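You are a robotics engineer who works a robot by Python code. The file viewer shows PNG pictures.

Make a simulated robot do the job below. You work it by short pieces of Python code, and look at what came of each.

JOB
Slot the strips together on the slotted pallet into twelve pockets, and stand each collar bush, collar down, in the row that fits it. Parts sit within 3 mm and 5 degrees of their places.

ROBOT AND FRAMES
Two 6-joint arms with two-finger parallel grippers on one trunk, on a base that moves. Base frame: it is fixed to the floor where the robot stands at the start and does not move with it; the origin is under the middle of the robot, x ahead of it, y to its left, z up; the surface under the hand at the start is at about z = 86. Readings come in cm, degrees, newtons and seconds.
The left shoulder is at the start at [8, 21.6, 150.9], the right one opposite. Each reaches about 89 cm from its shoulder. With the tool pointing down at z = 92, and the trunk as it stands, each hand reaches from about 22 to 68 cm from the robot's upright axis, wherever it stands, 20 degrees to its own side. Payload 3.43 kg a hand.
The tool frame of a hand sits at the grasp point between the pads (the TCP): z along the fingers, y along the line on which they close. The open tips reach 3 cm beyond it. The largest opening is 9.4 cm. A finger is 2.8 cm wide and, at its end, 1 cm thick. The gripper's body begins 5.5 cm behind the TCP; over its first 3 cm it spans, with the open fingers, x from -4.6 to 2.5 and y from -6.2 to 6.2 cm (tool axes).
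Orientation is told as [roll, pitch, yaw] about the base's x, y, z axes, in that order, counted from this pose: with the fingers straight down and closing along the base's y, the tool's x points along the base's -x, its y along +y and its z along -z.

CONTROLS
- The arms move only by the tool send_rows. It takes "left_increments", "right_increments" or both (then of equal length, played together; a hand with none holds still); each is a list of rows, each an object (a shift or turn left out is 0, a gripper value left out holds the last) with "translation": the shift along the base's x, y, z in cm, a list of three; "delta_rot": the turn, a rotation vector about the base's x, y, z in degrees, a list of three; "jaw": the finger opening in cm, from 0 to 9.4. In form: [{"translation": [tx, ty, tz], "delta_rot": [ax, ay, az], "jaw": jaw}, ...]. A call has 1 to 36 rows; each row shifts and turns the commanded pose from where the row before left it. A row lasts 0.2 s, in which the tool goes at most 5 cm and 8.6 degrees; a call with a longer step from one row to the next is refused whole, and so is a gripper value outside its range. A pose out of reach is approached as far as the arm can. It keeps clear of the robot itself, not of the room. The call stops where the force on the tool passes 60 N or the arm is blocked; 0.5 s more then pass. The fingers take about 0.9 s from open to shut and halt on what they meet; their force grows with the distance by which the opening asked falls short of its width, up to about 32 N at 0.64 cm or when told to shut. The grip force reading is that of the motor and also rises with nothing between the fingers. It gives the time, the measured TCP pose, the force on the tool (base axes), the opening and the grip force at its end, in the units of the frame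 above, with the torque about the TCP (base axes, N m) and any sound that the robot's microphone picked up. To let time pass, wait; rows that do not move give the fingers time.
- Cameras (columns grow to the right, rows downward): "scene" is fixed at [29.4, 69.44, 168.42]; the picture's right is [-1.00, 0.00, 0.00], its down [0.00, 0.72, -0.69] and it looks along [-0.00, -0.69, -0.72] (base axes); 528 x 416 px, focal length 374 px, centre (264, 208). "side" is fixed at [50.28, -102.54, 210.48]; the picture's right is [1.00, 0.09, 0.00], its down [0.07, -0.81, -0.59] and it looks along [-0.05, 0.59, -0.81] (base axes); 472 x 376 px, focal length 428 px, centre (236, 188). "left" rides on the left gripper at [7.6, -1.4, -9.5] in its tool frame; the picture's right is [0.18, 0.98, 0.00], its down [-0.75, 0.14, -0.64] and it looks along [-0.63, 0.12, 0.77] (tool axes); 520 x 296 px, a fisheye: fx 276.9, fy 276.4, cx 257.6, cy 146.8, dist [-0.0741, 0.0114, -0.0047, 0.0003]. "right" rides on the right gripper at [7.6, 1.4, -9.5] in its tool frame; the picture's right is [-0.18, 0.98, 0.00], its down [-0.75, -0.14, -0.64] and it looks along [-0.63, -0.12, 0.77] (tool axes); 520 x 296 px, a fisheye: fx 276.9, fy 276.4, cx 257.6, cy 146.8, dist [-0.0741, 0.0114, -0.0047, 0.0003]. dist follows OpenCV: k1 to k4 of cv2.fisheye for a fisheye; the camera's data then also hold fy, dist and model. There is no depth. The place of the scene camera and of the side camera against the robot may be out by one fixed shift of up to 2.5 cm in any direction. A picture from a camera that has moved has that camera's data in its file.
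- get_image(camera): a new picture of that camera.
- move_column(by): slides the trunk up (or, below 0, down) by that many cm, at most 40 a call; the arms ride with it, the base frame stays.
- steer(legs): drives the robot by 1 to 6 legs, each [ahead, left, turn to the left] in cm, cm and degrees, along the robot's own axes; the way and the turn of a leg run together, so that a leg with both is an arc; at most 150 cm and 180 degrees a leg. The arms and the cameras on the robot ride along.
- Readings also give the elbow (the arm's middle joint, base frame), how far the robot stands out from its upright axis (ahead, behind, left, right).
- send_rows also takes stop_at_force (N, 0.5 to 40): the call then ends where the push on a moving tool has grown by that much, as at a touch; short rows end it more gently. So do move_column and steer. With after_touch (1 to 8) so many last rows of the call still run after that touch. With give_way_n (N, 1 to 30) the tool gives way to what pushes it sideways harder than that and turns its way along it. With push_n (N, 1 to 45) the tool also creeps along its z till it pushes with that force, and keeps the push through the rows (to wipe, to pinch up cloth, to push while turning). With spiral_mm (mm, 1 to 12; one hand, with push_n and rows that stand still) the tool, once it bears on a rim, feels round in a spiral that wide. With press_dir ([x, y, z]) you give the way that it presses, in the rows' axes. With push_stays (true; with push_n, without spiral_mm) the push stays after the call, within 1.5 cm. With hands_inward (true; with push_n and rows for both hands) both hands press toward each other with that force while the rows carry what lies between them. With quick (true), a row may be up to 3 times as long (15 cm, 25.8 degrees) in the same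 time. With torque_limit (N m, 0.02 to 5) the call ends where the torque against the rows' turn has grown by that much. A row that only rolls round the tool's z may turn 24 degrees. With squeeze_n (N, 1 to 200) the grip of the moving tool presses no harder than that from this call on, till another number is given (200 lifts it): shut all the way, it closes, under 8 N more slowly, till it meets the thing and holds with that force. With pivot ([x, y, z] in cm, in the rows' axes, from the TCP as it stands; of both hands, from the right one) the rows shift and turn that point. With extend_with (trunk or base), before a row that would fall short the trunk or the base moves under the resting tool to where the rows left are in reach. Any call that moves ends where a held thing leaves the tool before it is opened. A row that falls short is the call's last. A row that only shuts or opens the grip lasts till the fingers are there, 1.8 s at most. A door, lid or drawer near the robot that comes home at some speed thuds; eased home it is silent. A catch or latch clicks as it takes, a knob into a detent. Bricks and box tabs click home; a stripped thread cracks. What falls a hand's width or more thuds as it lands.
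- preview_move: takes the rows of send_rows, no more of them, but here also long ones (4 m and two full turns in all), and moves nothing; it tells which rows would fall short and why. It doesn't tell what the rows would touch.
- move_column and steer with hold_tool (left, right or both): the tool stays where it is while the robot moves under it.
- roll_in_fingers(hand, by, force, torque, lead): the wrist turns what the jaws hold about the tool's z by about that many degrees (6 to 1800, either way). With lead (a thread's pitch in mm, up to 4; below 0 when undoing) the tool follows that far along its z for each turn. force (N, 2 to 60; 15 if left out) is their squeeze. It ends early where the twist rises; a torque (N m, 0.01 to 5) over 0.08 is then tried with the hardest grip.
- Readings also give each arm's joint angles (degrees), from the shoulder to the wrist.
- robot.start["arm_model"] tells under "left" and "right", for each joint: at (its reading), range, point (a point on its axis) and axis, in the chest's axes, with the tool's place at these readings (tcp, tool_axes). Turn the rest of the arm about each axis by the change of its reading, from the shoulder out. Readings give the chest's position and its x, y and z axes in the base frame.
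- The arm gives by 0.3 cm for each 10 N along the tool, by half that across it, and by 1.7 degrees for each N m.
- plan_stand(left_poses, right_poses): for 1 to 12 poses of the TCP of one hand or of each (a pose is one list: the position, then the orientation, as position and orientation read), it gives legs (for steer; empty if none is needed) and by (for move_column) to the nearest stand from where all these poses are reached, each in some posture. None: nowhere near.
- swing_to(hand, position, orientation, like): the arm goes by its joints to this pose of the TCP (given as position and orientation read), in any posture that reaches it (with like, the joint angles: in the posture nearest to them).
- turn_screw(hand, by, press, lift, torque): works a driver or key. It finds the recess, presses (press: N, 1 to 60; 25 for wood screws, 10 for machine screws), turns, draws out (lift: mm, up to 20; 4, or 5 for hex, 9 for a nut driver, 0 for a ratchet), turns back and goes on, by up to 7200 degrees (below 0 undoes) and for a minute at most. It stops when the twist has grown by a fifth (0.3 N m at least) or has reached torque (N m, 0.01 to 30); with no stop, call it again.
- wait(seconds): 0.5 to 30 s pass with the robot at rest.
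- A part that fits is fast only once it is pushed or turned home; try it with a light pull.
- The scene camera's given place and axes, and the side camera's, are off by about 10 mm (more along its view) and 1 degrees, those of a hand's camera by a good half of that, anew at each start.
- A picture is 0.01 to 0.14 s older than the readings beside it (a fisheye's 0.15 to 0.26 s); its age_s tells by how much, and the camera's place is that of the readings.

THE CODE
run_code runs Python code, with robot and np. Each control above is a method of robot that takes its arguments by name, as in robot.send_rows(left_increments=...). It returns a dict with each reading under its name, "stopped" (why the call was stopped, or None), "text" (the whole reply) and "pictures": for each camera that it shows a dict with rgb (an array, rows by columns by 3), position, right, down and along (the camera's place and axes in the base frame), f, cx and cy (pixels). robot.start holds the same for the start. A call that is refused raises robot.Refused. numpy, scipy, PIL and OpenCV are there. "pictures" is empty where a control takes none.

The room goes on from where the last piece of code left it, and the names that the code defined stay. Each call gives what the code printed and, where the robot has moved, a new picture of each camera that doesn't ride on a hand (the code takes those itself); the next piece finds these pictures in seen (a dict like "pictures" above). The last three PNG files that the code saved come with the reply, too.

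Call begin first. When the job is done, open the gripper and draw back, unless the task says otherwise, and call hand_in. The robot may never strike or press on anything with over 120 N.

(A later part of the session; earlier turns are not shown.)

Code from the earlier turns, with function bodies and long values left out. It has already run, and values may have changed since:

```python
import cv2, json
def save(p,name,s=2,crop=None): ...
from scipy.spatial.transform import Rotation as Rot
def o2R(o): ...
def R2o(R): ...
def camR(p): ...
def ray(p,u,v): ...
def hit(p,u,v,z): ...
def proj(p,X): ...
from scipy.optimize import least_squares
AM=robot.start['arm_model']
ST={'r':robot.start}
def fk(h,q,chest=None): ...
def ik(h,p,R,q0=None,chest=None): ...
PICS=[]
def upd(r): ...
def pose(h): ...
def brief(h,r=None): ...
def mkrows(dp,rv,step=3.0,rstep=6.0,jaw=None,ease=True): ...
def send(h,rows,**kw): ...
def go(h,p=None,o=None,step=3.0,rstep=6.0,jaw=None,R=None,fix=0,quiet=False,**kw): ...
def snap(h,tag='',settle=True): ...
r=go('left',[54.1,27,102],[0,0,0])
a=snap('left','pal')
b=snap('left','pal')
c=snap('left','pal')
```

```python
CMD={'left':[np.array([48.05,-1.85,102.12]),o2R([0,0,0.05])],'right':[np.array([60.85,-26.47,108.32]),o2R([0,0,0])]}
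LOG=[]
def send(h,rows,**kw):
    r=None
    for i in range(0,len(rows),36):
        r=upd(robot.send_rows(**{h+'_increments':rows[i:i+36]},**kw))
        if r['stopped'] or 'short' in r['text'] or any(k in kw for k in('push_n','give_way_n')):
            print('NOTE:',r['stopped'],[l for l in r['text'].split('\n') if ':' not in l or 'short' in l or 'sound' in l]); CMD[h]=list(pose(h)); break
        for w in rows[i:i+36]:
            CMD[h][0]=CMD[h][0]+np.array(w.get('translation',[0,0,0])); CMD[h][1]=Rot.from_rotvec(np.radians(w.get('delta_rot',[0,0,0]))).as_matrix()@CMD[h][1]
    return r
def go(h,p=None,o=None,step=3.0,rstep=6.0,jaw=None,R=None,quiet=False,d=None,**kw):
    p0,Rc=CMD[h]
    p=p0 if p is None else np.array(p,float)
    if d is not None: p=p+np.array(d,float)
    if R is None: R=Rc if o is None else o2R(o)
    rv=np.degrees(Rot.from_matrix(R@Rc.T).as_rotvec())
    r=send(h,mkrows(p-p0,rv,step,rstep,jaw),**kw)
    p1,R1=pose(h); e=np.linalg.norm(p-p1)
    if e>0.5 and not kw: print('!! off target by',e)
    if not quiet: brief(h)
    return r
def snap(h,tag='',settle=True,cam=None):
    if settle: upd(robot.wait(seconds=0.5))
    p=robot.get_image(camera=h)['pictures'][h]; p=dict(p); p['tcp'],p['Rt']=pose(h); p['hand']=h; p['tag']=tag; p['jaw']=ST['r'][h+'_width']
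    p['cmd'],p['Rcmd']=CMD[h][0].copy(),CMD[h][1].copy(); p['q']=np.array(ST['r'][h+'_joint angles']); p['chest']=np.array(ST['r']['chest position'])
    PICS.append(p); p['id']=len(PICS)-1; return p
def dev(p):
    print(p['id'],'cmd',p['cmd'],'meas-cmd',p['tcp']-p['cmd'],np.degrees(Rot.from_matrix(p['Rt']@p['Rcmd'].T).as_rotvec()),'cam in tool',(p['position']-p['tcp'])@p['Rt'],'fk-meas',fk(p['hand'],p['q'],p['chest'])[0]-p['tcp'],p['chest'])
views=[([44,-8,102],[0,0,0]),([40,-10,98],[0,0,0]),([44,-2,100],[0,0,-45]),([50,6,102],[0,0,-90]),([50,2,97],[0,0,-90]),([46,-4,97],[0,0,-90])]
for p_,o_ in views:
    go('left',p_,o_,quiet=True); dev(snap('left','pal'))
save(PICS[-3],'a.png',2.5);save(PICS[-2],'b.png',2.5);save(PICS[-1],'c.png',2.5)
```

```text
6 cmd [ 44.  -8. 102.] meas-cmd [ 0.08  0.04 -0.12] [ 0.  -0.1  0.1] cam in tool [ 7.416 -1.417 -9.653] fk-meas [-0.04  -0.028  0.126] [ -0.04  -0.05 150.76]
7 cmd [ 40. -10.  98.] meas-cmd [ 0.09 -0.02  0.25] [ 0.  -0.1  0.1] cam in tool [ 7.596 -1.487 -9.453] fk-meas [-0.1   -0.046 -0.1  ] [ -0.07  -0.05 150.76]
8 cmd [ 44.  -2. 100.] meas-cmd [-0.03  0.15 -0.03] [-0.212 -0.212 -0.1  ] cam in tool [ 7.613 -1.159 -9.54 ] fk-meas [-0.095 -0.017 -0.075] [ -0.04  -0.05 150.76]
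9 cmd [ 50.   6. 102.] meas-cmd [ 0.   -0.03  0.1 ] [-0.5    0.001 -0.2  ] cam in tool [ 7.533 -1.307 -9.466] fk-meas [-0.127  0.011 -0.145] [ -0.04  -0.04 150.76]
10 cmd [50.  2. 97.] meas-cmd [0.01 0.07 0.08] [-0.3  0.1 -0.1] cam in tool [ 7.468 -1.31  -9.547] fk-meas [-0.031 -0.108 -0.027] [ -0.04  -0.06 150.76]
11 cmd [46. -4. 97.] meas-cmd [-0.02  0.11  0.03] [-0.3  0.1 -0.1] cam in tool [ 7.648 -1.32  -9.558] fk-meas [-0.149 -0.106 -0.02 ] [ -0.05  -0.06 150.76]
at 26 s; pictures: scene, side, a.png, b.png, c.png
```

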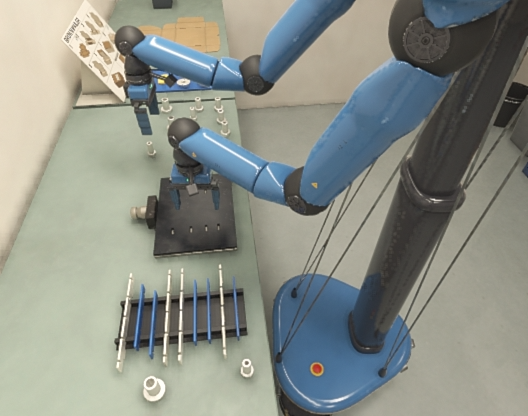

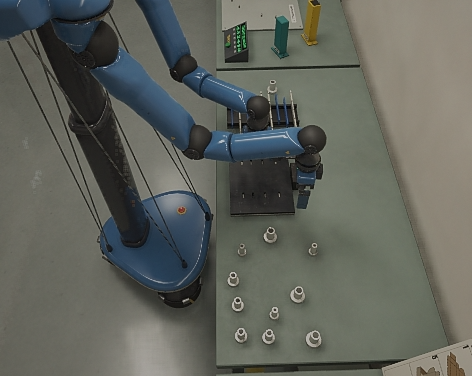

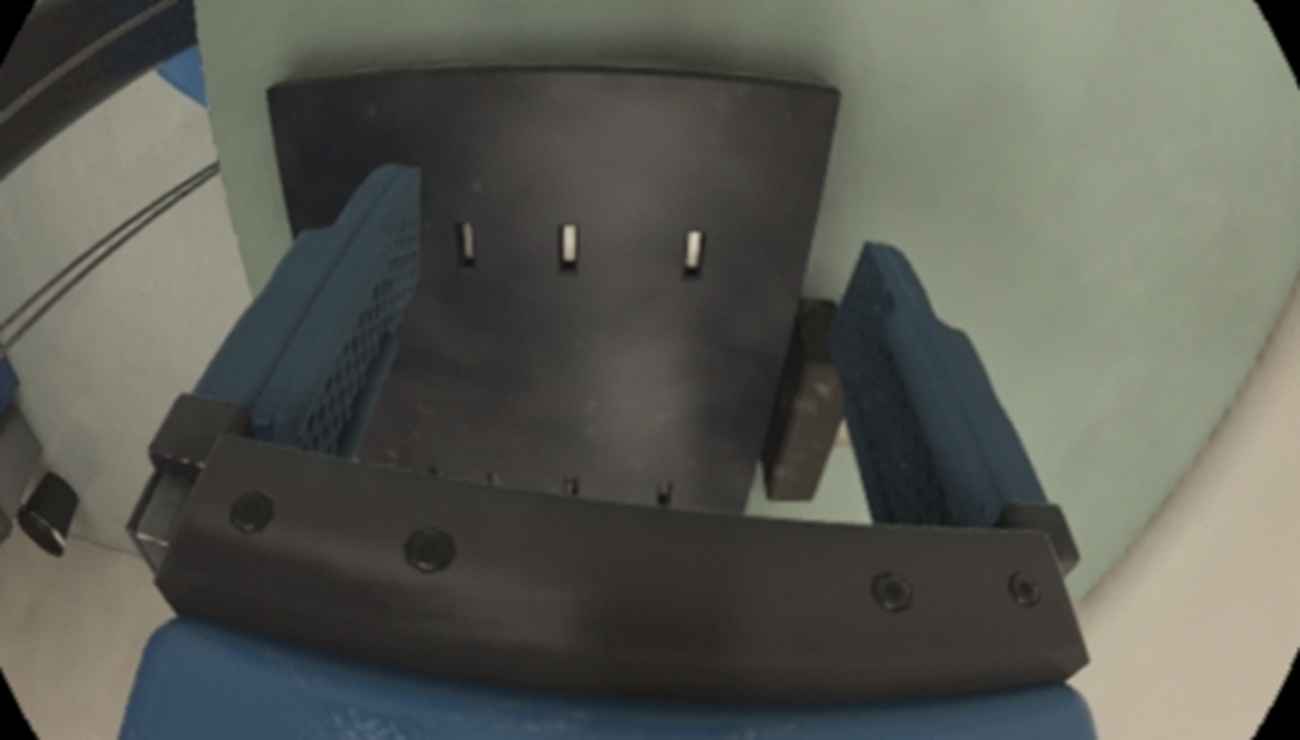

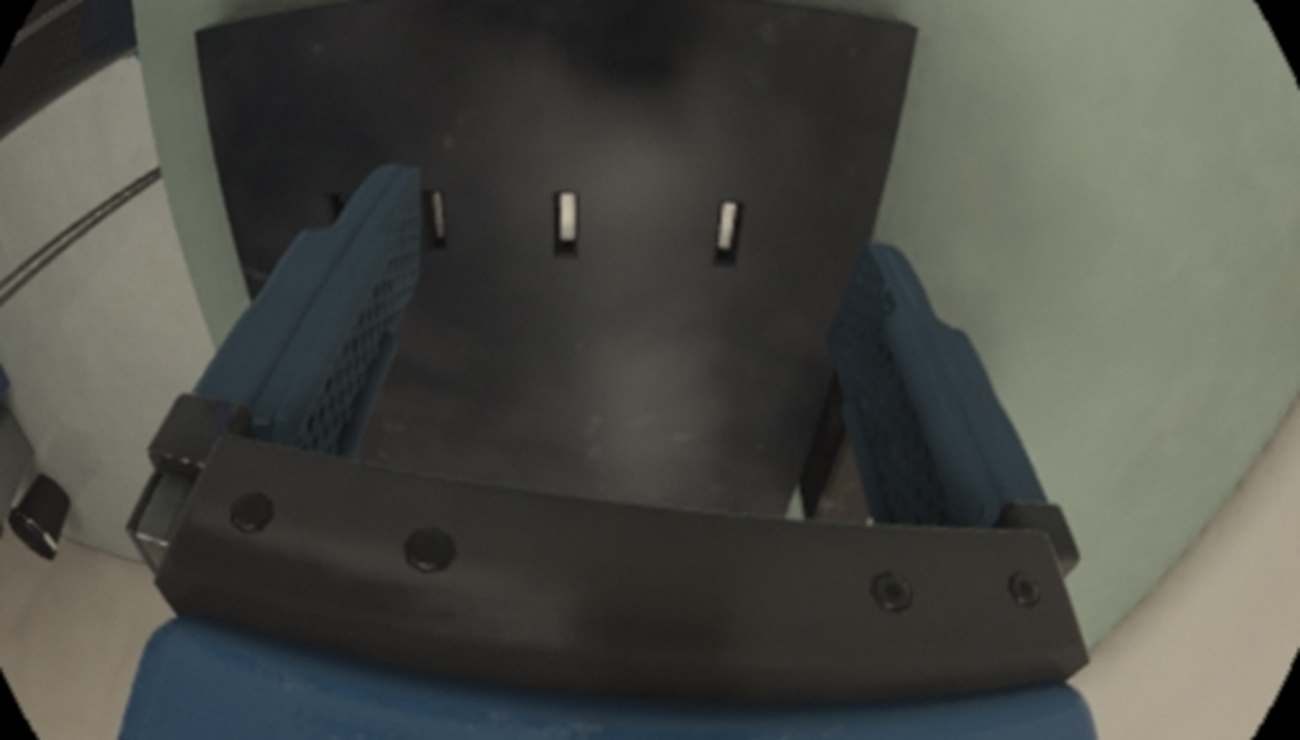

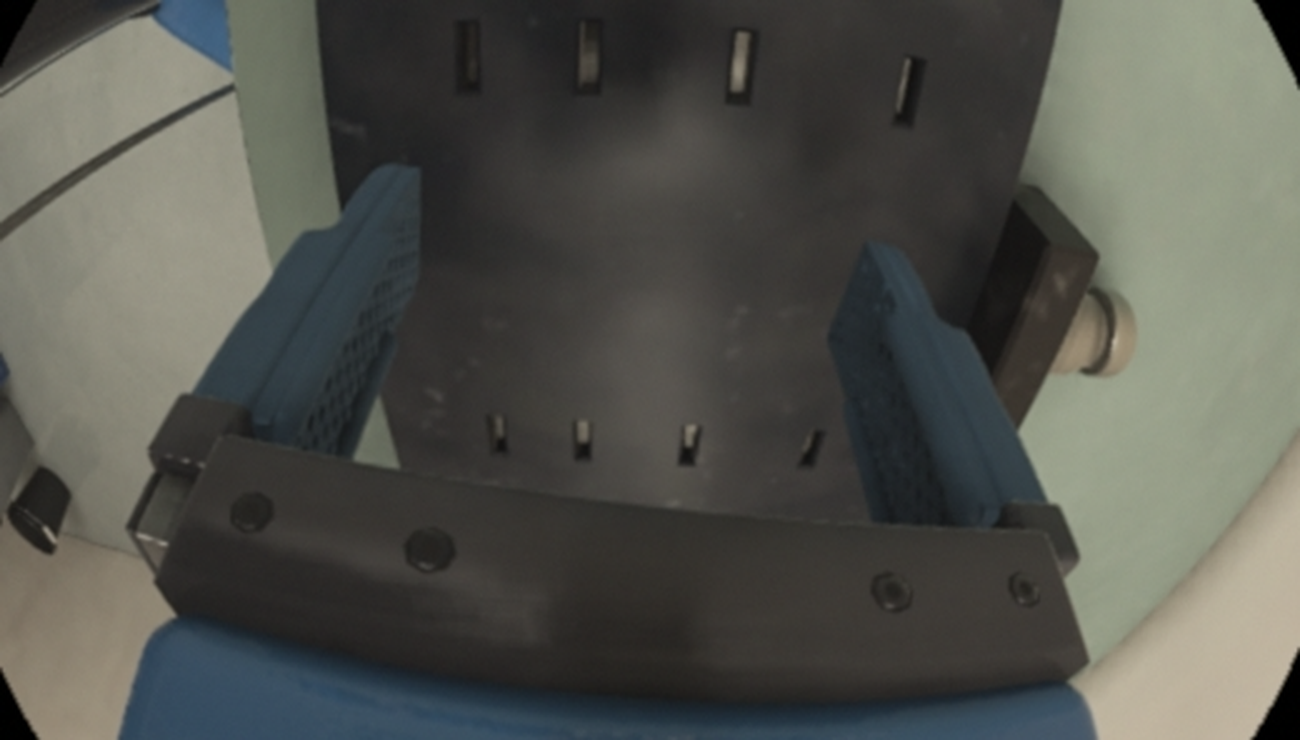

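```python
views=[([46,-2,100],[0,0,-90]),([46,-8,101],[0,0,-30]),([45,-11,100],[0,0,40]),([47,-14,100],[0,0,90]),([48,-11,97],[0,0,90]),([48,-7,101],[-15,0,90])]
for p_,o_ in views:
    go('left',p_,o_,quiet=True); dev(snap('left','pal'))
save(PICS[-3],'a.png',2.5);save(PICS[-2],'b.png',2.5);save(PICS[-1],'c.png',2.5)
```

```text
12 cmd [ 46.  -2. 100.] meas-cmd [ 0.1  -0.09 -0.09] [-0.3  0.1 -0.1] cam in tool [ 7.638 -1.19  -9.508] fk-meas [ 0.041 -0.021 -0.016] [ -0.05  -0.04 150.76]
13 cmd [ 46.  -8. 101.] meas-cmd [-0.02  0.09 -0.02] [-0.273 -0.073 -0.2  ] cam in tool [ 7.399 -1.339 -9.511] fk-meas [-0.057 -0.139  0.018] [ -0.04  -0.06 150.76]
14 cmd [ 45. -11. 100.] meas-cmd [0.07 0.06 0.02] [ 0.257 -0.306  0.   ] cam in tool [ 7.565 -1.441 -9.603] fk-meas [-0.131 -0.107  0.033] [ -0.04  -0.06 150.76]
15 cmd [ 47. -14. 100.] meas-cmd [-0.07  0.14 -0.03] [ 0.199 -0.4   -0.201] cam in tool [ 7.691 -1.545 -9.806] fk-meas [-0.12  -0.061  0.063] [ -0.03  -0.06 150.76]
16 cmd [ 48. -11.  97.] meas-cmd [-0.13 -0.05  0.02] [ 0.3   -0.2   -0.001] cam in tool [ 7.671 -1.493 -9.465] fk-meas [-0.117 -0.06  -0.047] [ -0.03  -0.03 150.76]
17 cmd [ 48.  -7. 101.] meas-cmd [0.04 0.08 0.08] [ 0.1 -0.3 -0.1] cam in tool [ 7.595 -1.46  -9.494] fk-meas [-0.164 -0.14  -0.019] [ -0.05  -0.05 150.76]
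at 40 s; pictures: scene, side, a.png, b.png, c.png
```

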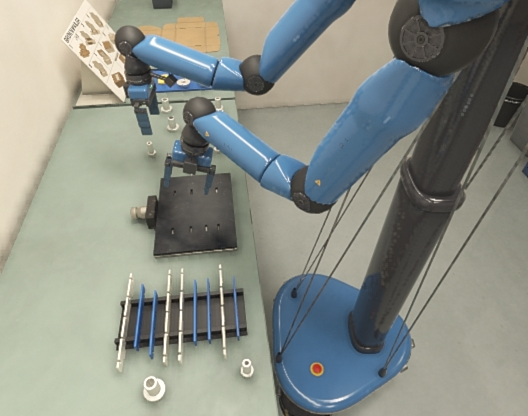

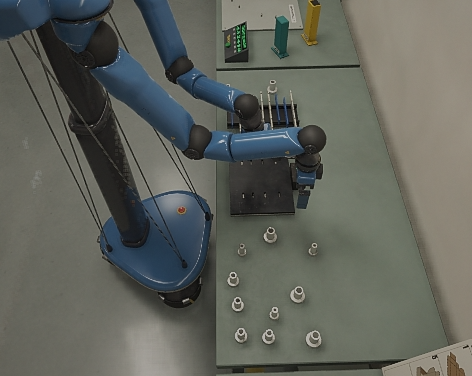

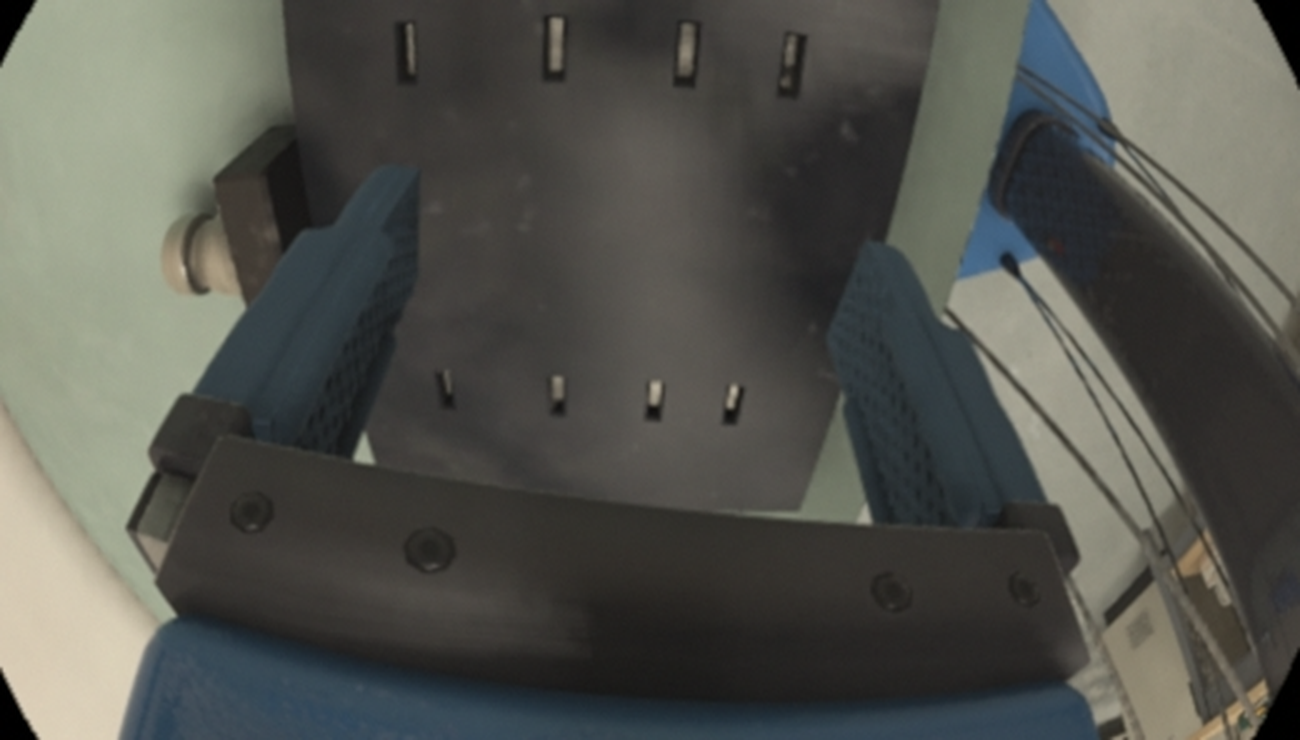

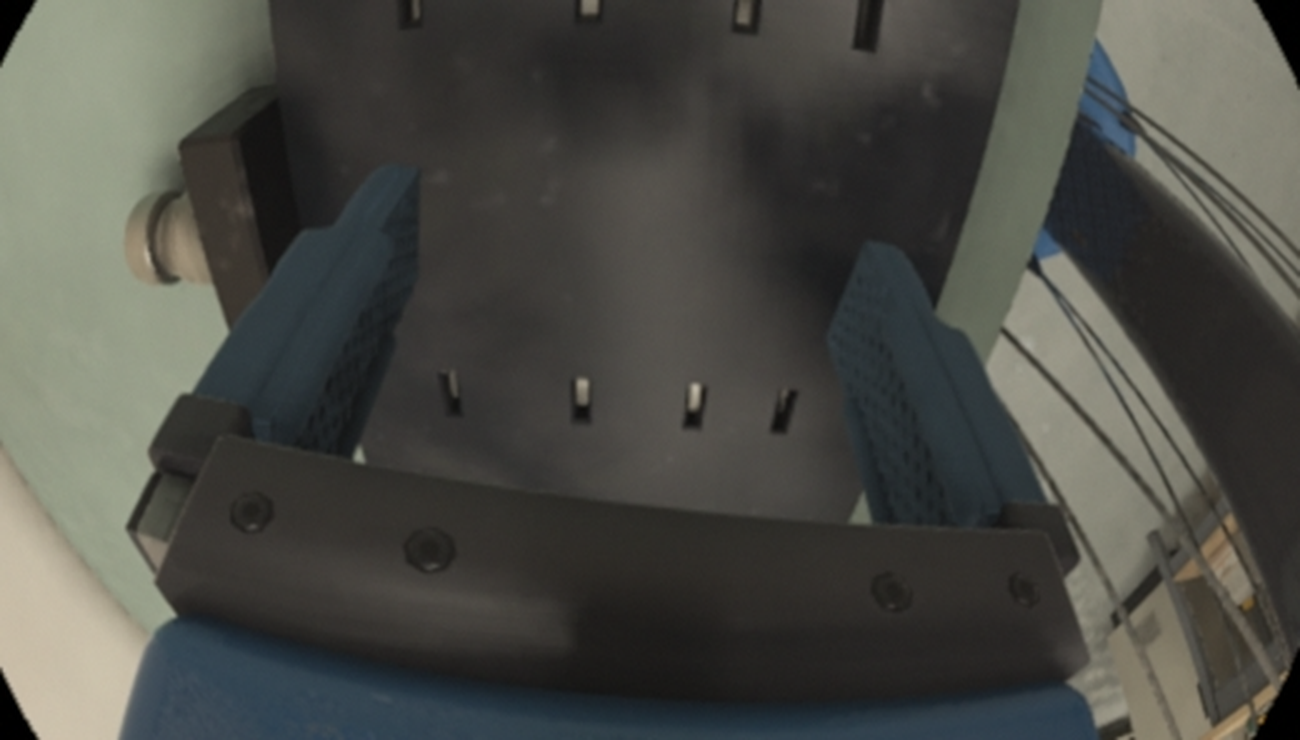

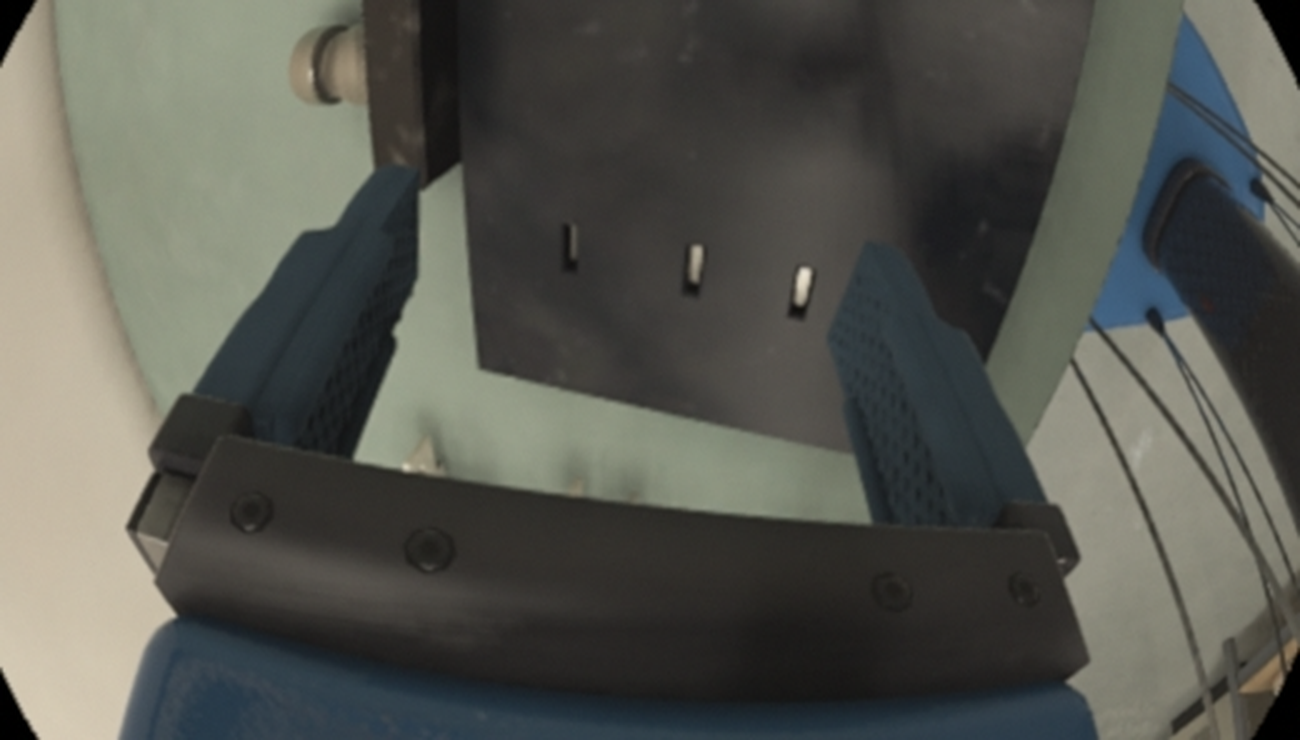

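```python
# fix tracked commanded orientation by the mean tool-frame offset
offs=np.array([Rot.from_matrix(p['Rcmd'].T@p['Rt']).as_rotvec() for p in PICS[6:]]); mo=offs.mean(0); print(np.degrees(mo),np.degrees(offs.std(0)))
dps=np.array([p['tcp']-p['cmd'] for p in PICS[6:]]); print(dps.mean(0),dps.std(0))
dR=Rot.from_rotvec(mo).as_matrix()
for p in PICS[6:]: p['Rcmd']=p['Rcmd']@dR
CMD['left'][1]=CMD['left'][1]@dR
# nominal mounts
def nominal(h):
    ps=[p for p in PICS if p['hand']==h]
    Rm=Rot.from_matrix(np.array([p['Rt'].T@camR(p) for p in ps])).mean().as_matrix()
    return np.array([7.6,-1.4 if h=='left' else 1.4,-9.5]),Rm
NOM={'left':nominal('left')}; print(NOM)
def tcp_est(p):
    t,Rm=NOM[p['hand']]
    Rs=[p['Rt'],Rot.from_matrix(camR(p)).as_matrix()@Rm.T]; 
    if 'cmd' in p: Rs+= [p['Rcmd']]
    R=Rot.from_matrix(np.array(Rs)).mean().as_matrix()
    ps=[p['tcp'],p['position']-R@t]
    if 'cmd' in p: ps+=[p['cmd']]
    return np.mean(ps,0),R
for p in PICS[6:]:
    t,Rm=NOM['left']; Rc=Rot.from_matrix(camR(p)).as_matrix()@Rm.T
    print(p['id'],p['position']-Rc@t-p['cmd'],p['tcp']-p['cmd'],np.degrees(Rot.from_matrix(Rc@p['Rcmd'].T).as_rotvec()),np.degrees(Rot.from_matrix(p['Rt']@p['Rcmd'].T).as_rotvec()))
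OBS={3:dict(CnL=(507,57),CnR=(8,147),CfL=(524,474),CfR=(116,428),S0L=(331,180),S0R=(95,202),S1R=(112,257),S2R=(134,320),S3R=(162,387)),
4:dict(CnR=(192,57),CnL=(958,67),CfL=(838,471),S0R=(353,143),S0L=(750,150),S1L=(739,230),S2L=(724,318),S3L=(711,403)),
5:dict(CfR=(202,305),CfL=(815,330),S1R=(274,18),S2R=(285,116),S3R=(302,222),S2L=(664,107),S3L=(654,227)),
9:dict(CnL=(269,91),CfL=(838,93),S1L=(466,244),S2L=(569,247),S3L=(694,253),S3R=(665,492)),
10:dict(CnL=(197,35),CfL=(916,29),S1L=(436,218),S2L=(567,223),S3L=(728,233)),
11:dict(S0L=(468,57),S1L=(589,57),S2L=(741,66),S3L=(909,91),S0R=(498,433),S1R=(583,440),S2R=(689,444),S3R=(811,448)),
15:dict(S3R=(407,52),S2R=(555,48),S1R=(687,54),S0R=(792,64),S3L=(446,388),S2L=(558,394),S1L=(654,399),S0L=(733,403),CnL=(800,510)),
16:dict(S3L=(451,393),S2L=(582,400),S1L=(694,406),S0L=(784,411)),
17:dict(S3L=(570,247),S2L=(695,269),S1L=(801,292),CfL=(480,369))}
def camfrom(p,P,R,cal):
    t,Rm=NOM[p['hand']]; q=dict(p); Rc=R@Rm@Rot.from_rotvec(np.radians(cal[3:6])).as_matrix()
    q['position']=P+R@(t+cal[:3]); q['right'],q['down'],q['along']=Rc.T; return q
names=sorted({n for o in OBS.values() for n in o}); ids=sorted(OBS)
X0={}
for i in ids:
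    for n,(u,v) in OBS[i].items(): X0[n]=hit(PICS[i],u/2.5-.3,v/2.5-.3,88)
TE={i:tcp_est(PICS[i]) for i in ids}
def res(x,pr=False):
    cal=x[:6]; z=x[6]; X=x[7:7+2*len(names)].reshape(-1,2); dp=x[7+2*len(names):].reshape(-1,6); out=[cal[:3]/0.5,cal[3:]/0.7]
    for k,i in enumerate(ids):
        P,R=TE[i]; c=camfrom(PICS[i],P+dp[k,:3],Rot.from_rotvec(np.radians(dp[k,3:])).as_matrix()@R,cal)
        e=np.array([proj(c,np.r_[X[names.index(n)],z])-(np.array(uv)/2.5-.3) for n,uv in OBS[i].items()])
        if pr: print(i,np.abs(e).max().round(2),dp[k], 'vs cmd', (P+dp[k,:3]-PICS[i]['cmd']) if 'cmd' in PICS[i] else None)
        out+=[e.ravel()/0.4,dp[k,:3]/0.06,dp[k,3:]/0.12]
    return np.concatenate(out)
x0=np.r_[np.zeros(6),88,np.array([X0[n][:2] for n in names]).ravel(),np.zeros(6*len(ids))]
s=least_squares(res,x0); res(s.x,True); cov=np.linalg.inv(s.jac.T@s.jac); print('cal',s.x[:7],np.sqrt(np.diag(cov))[:7])
for n,xy in zip(names,s.x[7:7+2*len(names)].reshape(-1,2)): print(n,xy)
CAL={'left':s.x[:6].copy()}; PX=dict(zip(names,s.x[7:7+2*len(names)].reshape(-1,2))); ZP=s.x[6]
```

```text
[ 0.117 -0.256  0.077] [0.128 0.122 0.102]
[0.01  0.046 0.024] [0.067 0.074 0.093]
{'left': (array([ 7.6, -1.4, -9.5]), array([[ 0.184, -0.754, -0.63 ],
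       [ 0.983,  0.141,  0.118],
       [-0.   , -0.641,  0.767]]))}
6 [0.273 0.042 0.043] [ 0.08  0.04 -0.12] [0.249 0.105 0.149] [0.117 0.156 0.177]
7 [ 0.102 -0.12   0.207] [ 0.09 -0.02  0.25] [0.173 0.135 0.004] [0.117 0.156 0.177]
8 [0.142 0.342 0.011] [-0.03  0.15 -0.03] [ 0.039 -0.117  0.108] [ 0.051 -0.114 -0.023]
9 [ 0.102 -0.067  0.043] [ 0.   -0.03  0.1 ] [-0.059 -0.162 -0.114] [-0.244 -0.116 -0.122]
10 [ 0.095 -0.061  0.126] [0.01 0.07 0.08] [-0.036  0.008 -0.032] [-0.044 -0.017 -0.023]
11 [0.073 0.162 0.086] [-0.02  0.11  0.03] [-0.03  -0.05   0.029] [-0.044 -0.017 -0.023]
12 [ 0.33 -0.04 -0.09] [ 0.1  -0.09 -0.09] [ 0.024 -0.1    0.021] [-0.044 -0.017 -0.023]
13 [ 0.191  0.057 -0.008] [-0.02  0.09 -0.02] [-0.003  0.072 -0.059] [-0.044  0.09  -0.124]
14 [0.14  0.051 0.133] [0.07 0.06 0.02] [ 0.171 -0.161  0.112] [ 0.182 -0.036  0.077]
15 [0.07  0.043 0.274] [-0.07  0.14 -0.03] [-0.083 -0.272 -0.113] [-0.057 -0.283 -0.124]
16 [ 0.013 -0.135 -0.034] [-0.13 -0.05  0.02] [-0.065 -0.273 -0.065] [ 0.044 -0.083  0.076]
17 [0.096 0.101 0.103] [0.04 0.08 0.08] [-0.065 -0.116 -0.148] [-0.167 -0.183 -0.093]
3 1.27 [-0.033  0.009 -0.021  0.169  0.029  0.069] vs cmd None
4 0.74 [-0.013 -0.018 -0.01  -0.006 -0.023  0.   ] vs cmd None
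5 0.28 [ 0.001 -0.077  0.    -0.054  0.031 -0.073] vs cmd None
9 0.59 [-0.016 -0.006  0.049 -0.004  0.044 -0.046] vs cmd [ 0.016 -0.04   0.098]
10 0.94 [ 0.04   0.039  0.031 -0.022  0.032 -0.031] vs cmd [0.076 0.043 0.099]
11 0.57 [ 0.04  -0.014 -0.01  -0.049 -0.009  0.012] vs cmd [0.055 0.077 0.029]
15 0.55 [-0.011  0.063 -0.     0.039 -0.047  0.052] vs cmd [-0.018  0.126  0.083]
16 0.5 [-0.009  0.01  -0.022 -0.004 -0.036  0.04 ] vs cmd [-0.059 -0.049 -0.022]
17 0.36 [ 0.001 -0.007 -0.018 -0.047  0.04  -0.04 ] vs cmd [0.042 0.053 0.043]
cal [-0.132  0.179 -0.035 -0.642 -0.105 -0.022 88.035] [0.07  0.071 0.268 0.108 0.165 0.176 0.28 ]
CfL [56.902  7.615]
CfR [ 60.416 -21.851]
CnL [35.275  4.915]
CnR [ 39.107 -24.406]
S0L [40.819 -1.835]
S0R [ 42.656 -16.636]
S1L [44.172 -1.393]
S1R [ 45.996 -16.216]
S2L [48.307 -0.909]
S2R [ 50.148 -15.707]
S3L [53.263 -0.291]
S3R [ 55.093 -15.129]
at 40 s; pictures: none, as the robot has not moved
```

```python
views=[([50,8,100],[0,0,97]),([54,18,100],[0,0,97]),([46,18,100],[0,0,97]),([38,17,100],[0,0,97])]
for p_,o_ in views:
    go('left',p_,o_,quiet=True); dev(snap('left','rack'))
save(PICS[-4],'a.png',2.5);save(PICS[-3],'b.png',2.5);save(PICS[-1],'c.png',2.5)
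```

```text
18 cmd [ 50.   8. 100.] meas-cmd [ 0.21 -0.12  0.01] [0.099 0.012 0.2  ] cam in tool [ 7.479 -1.412 -9.633] fk-meas [-0.142  0.078 -0.018] [ -0.02  -0.03 150.76]
19 cmd [ 54.  18. 100.] meas-cmd [ 0.01  0.16 -0.07] [0.099 0.012 0.2  ] cam in tool [ 7.658 -1.55  -9.603] fk-meas [-0.142 -0.049 -0.033] [ -0.03  -0.03 150.76]
20 cmd [ 46.  18. 100.] meas-cmd [-0.15 -0.04  0.  ] [0.099 0.012 0.2  ] cam in tool [ 7.62  -1.646 -9.553] fk-meas [-0.031  0.016  0.039] [ -0.06  -0.04 150.76]
21 cmd [ 38.  17. 100.] meas-cmd [-0.14 -0.07  0.04] [0.099 0.012 0.2  ] cam in tool [ 7.621 -1.495 -9.703] fk-meas [-0.147 -0.093  0.018] [ -0.07  -0.04 150.76]
at 48 s; pictures: scene, side, a.png, b.png, c.png
```

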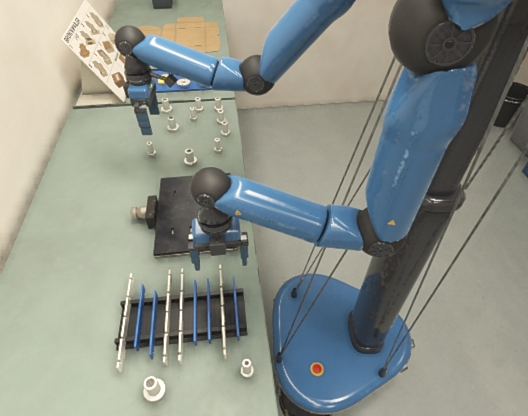

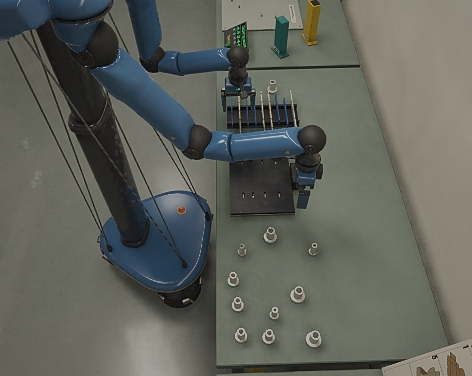

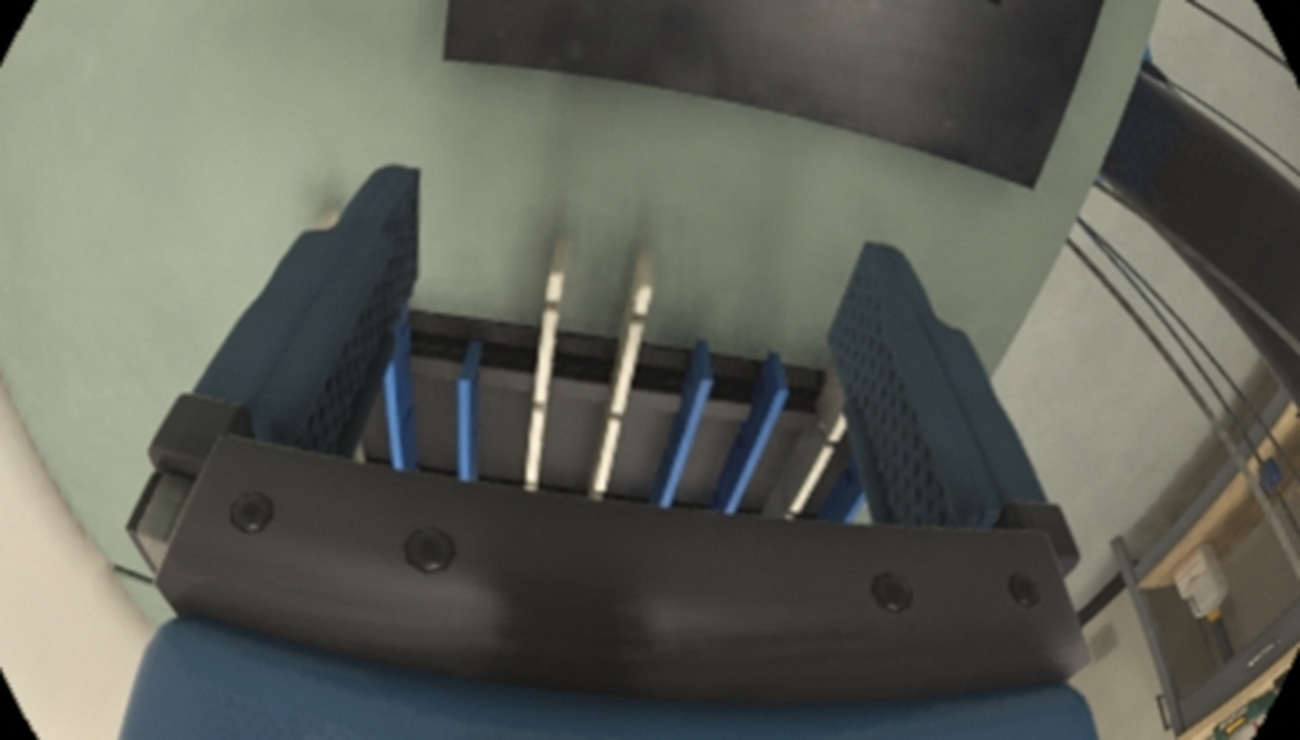

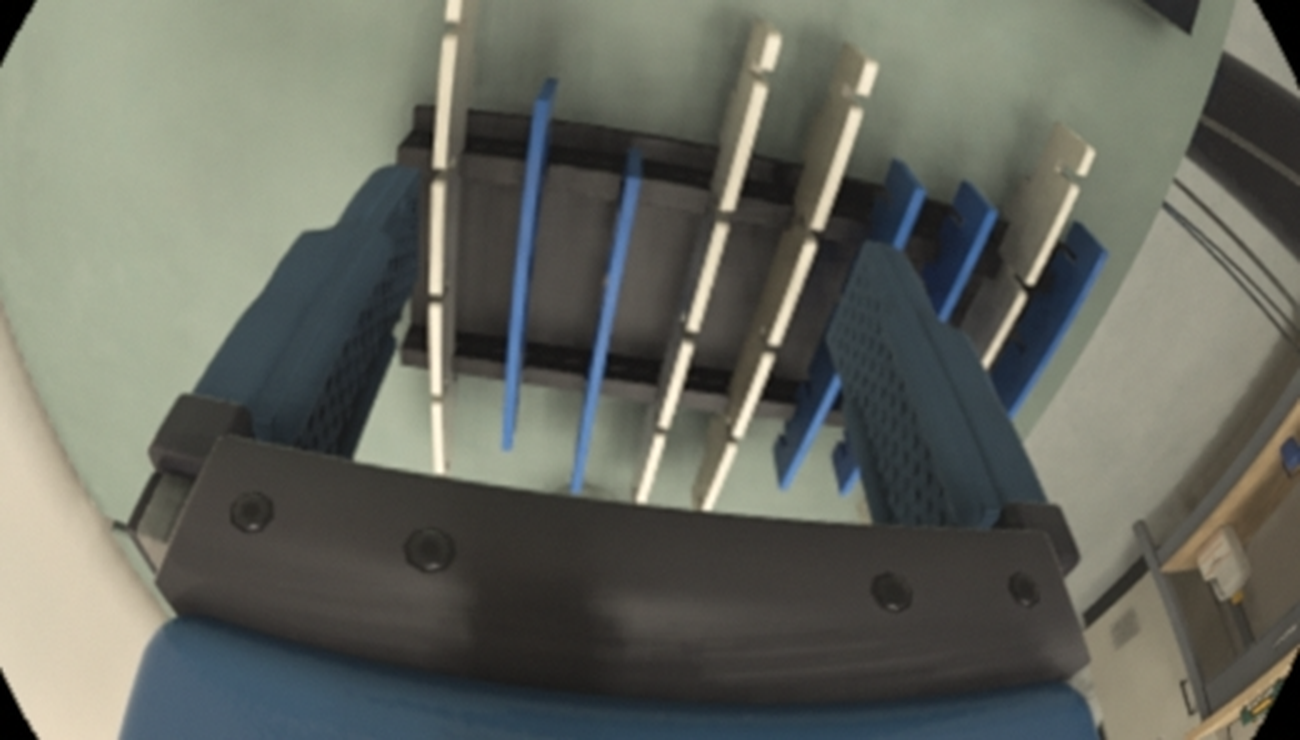

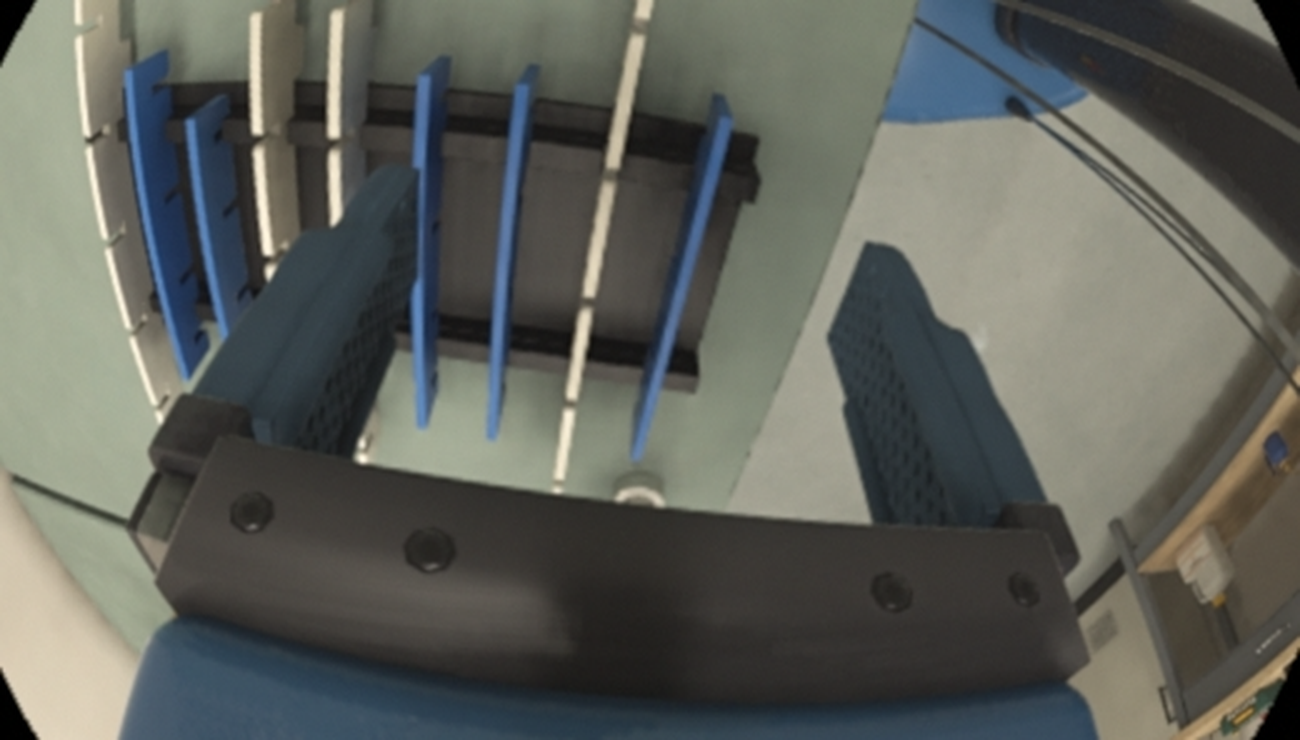

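```python
views=[([36,24,100],[0,0,50]),([30,25,98],[0,0,7]),([36,26,98],[0,0,7]),([42,27,98],[0,0,7]),([48,27,98],[0,0,7]),([54,28,98],[0,0,7]),([54,33,100],[0,0,-83]),([46,33,100],[0,0,-83]),([38,32,100],[0,0,-83])]
for p_,o_ in views:
    go('left',p_,o_,quiet=True); dev(snap('left','rack'))
def cam(p):
    P,R=tcp_est(p) if 'fix' not in p else p['fix']
    return camfrom(p,P,R,CAL[p['hand']])
def plane(p,O,A,B,ar,br,s=40):
    # image of the plane O+a*A+b*B; columns a, rows b
    c=cam(p) if 'hand' in p else p
    a=np.arange(ar[0],ar[1],1/s); b=np.arange(br[0],br[1],1/s)
    X=np.array(O)+a[None,:,None]*np.array(A)+b[:,None,None]*np.array(B)
    uv=proj(c,X).astype(np.float32)
    return cv2.remap(p['rgb'],uv[...,0],uv[...,1],cv2.INTER_CUBIC)
def grid(im,ar,br,s,step=1,col=(255,0,0)):
    im=np.ascontiguousarray(im).copy()
    for a in np.arange(np.ceil(ar[0]),ar[1],step):
        x=int(round((a-ar[0])*s)); cv2.line(im,(x,0),(x,8),col,1); cv2.putText(im,'%g'%a,(x-6,20),0,0.35,col,1)
    for b in np.arange(np.ceil(br[0]),br[1],step):
        y=int(round((b-br[0])*s)); cv2.line(im,(0,y),(8,y),col,1); cv2.putText(im,'%g'%b,(10,y+4),0,0.35,col,1)
    return im
def tri(obs):
    A=np.zeros((3,3));b=np.zeros(3)
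    for p,u,v in obs:
        c=cam(p); d=ray(c,u,v); M=np.eye(3)-np.outer(d,d); A+=M; b+=M@c['position']
    X=np.linalg.solve(A,b); return X,[np.round(proj(cam(p),X)-[u,v],1) for p,u,v in obs]
save(PICS[23],'a.png',2.5);save(PICS[25],'b.png',2.5);save(PICS[29],'c.png',2.5)
```

```text
22 cmd [ 36.  24. 100.] meas-cmd [0.09 0.13 0.12] [-0.141 -0.012  0.1  ] cam in tool [ 7.485 -1.53  -9.534] fk-meas [-0.057 -0.048 -0.057] [ -0.05  -0.04 150.76]
23 cmd [30. 25. 98.] meas-cmd [ 0.02 -0.02 -0.01] [-0.112  0.087  0.2  ] cam in tool [ 7.421 -1.501 -9.714] fk-meas [-0.115 -0.083  0.02 ] [ -0.06  -0.04 150.76]
24 cmd [36. 26. 98.] meas-cmd [0.06 0.06 0.2 ] [-0.112  0.087  0.2  ] cam in tool [ 7.319 -1.332 -9.505] fk-meas [-0.016 -0.063 -0.008] [ -0.04  -0.04 150.76]
25 cmd [42. 27. 98.] meas-cmd [0.09 0.11 0.07] [-0.112  0.087  0.2  ] cam in tool [ 7.652 -1.492 -9.684] fk-meas [-0.184 -0.114  0.074] [ -0.03  -0.04 150.76]
26 cmd [48. 27. 98.] meas-cmd [ 0.2  -0.03  0.03] [-0.112  0.087  0.2  ] cam in tool [ 7.539 -1.556 -9.594] fk-meas [-0.09  -0.064 -0.077] [  0.12   0.03 150.71]
27 cmd [54. 28. 98.] meas-cmd [0.04 0.06 0.07] [-0.112  0.087  0.2  ] cam in tool [ 7.544 -1.435 -9.574] fk-meas [-0.104 -0.005  0.121] [  0.    -0.02 150.9 ]
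28 cmd [ 54.  33. 100.] meas-cmd [-0.03 -0.01  0.1 ] [0.174 0.223 0.1  ] cam in tool [ 7.547 -1.214 -9.52 ] fk-meas [-0.072 -0.093  0.072] [  0.    -0.02 150.9 ]
29 cmd [ 46.  33. 100.] meas-cmd [-0.1  -0.05  0.22] [0.174 0.223 0.1  ] cam in tool [ 7.561 -1.252 -9.429] fk-meas [-0.145 -0.066  0.088] [ -0.02  -0.02 150.9 ]
30 cmd [ 38.  32. 100.] meas-cmd [ 0.01 -0.19  0.  ] [0.174 0.223 0.1  ] cam in tool [ 7.756 -1.107 -9.639] fk-meas [-0.022  0.033  0.182] [ -0.03  -0.02 150.9 ]
at 68 s; pictures: scene, side, a.png, b.png, c.png
```

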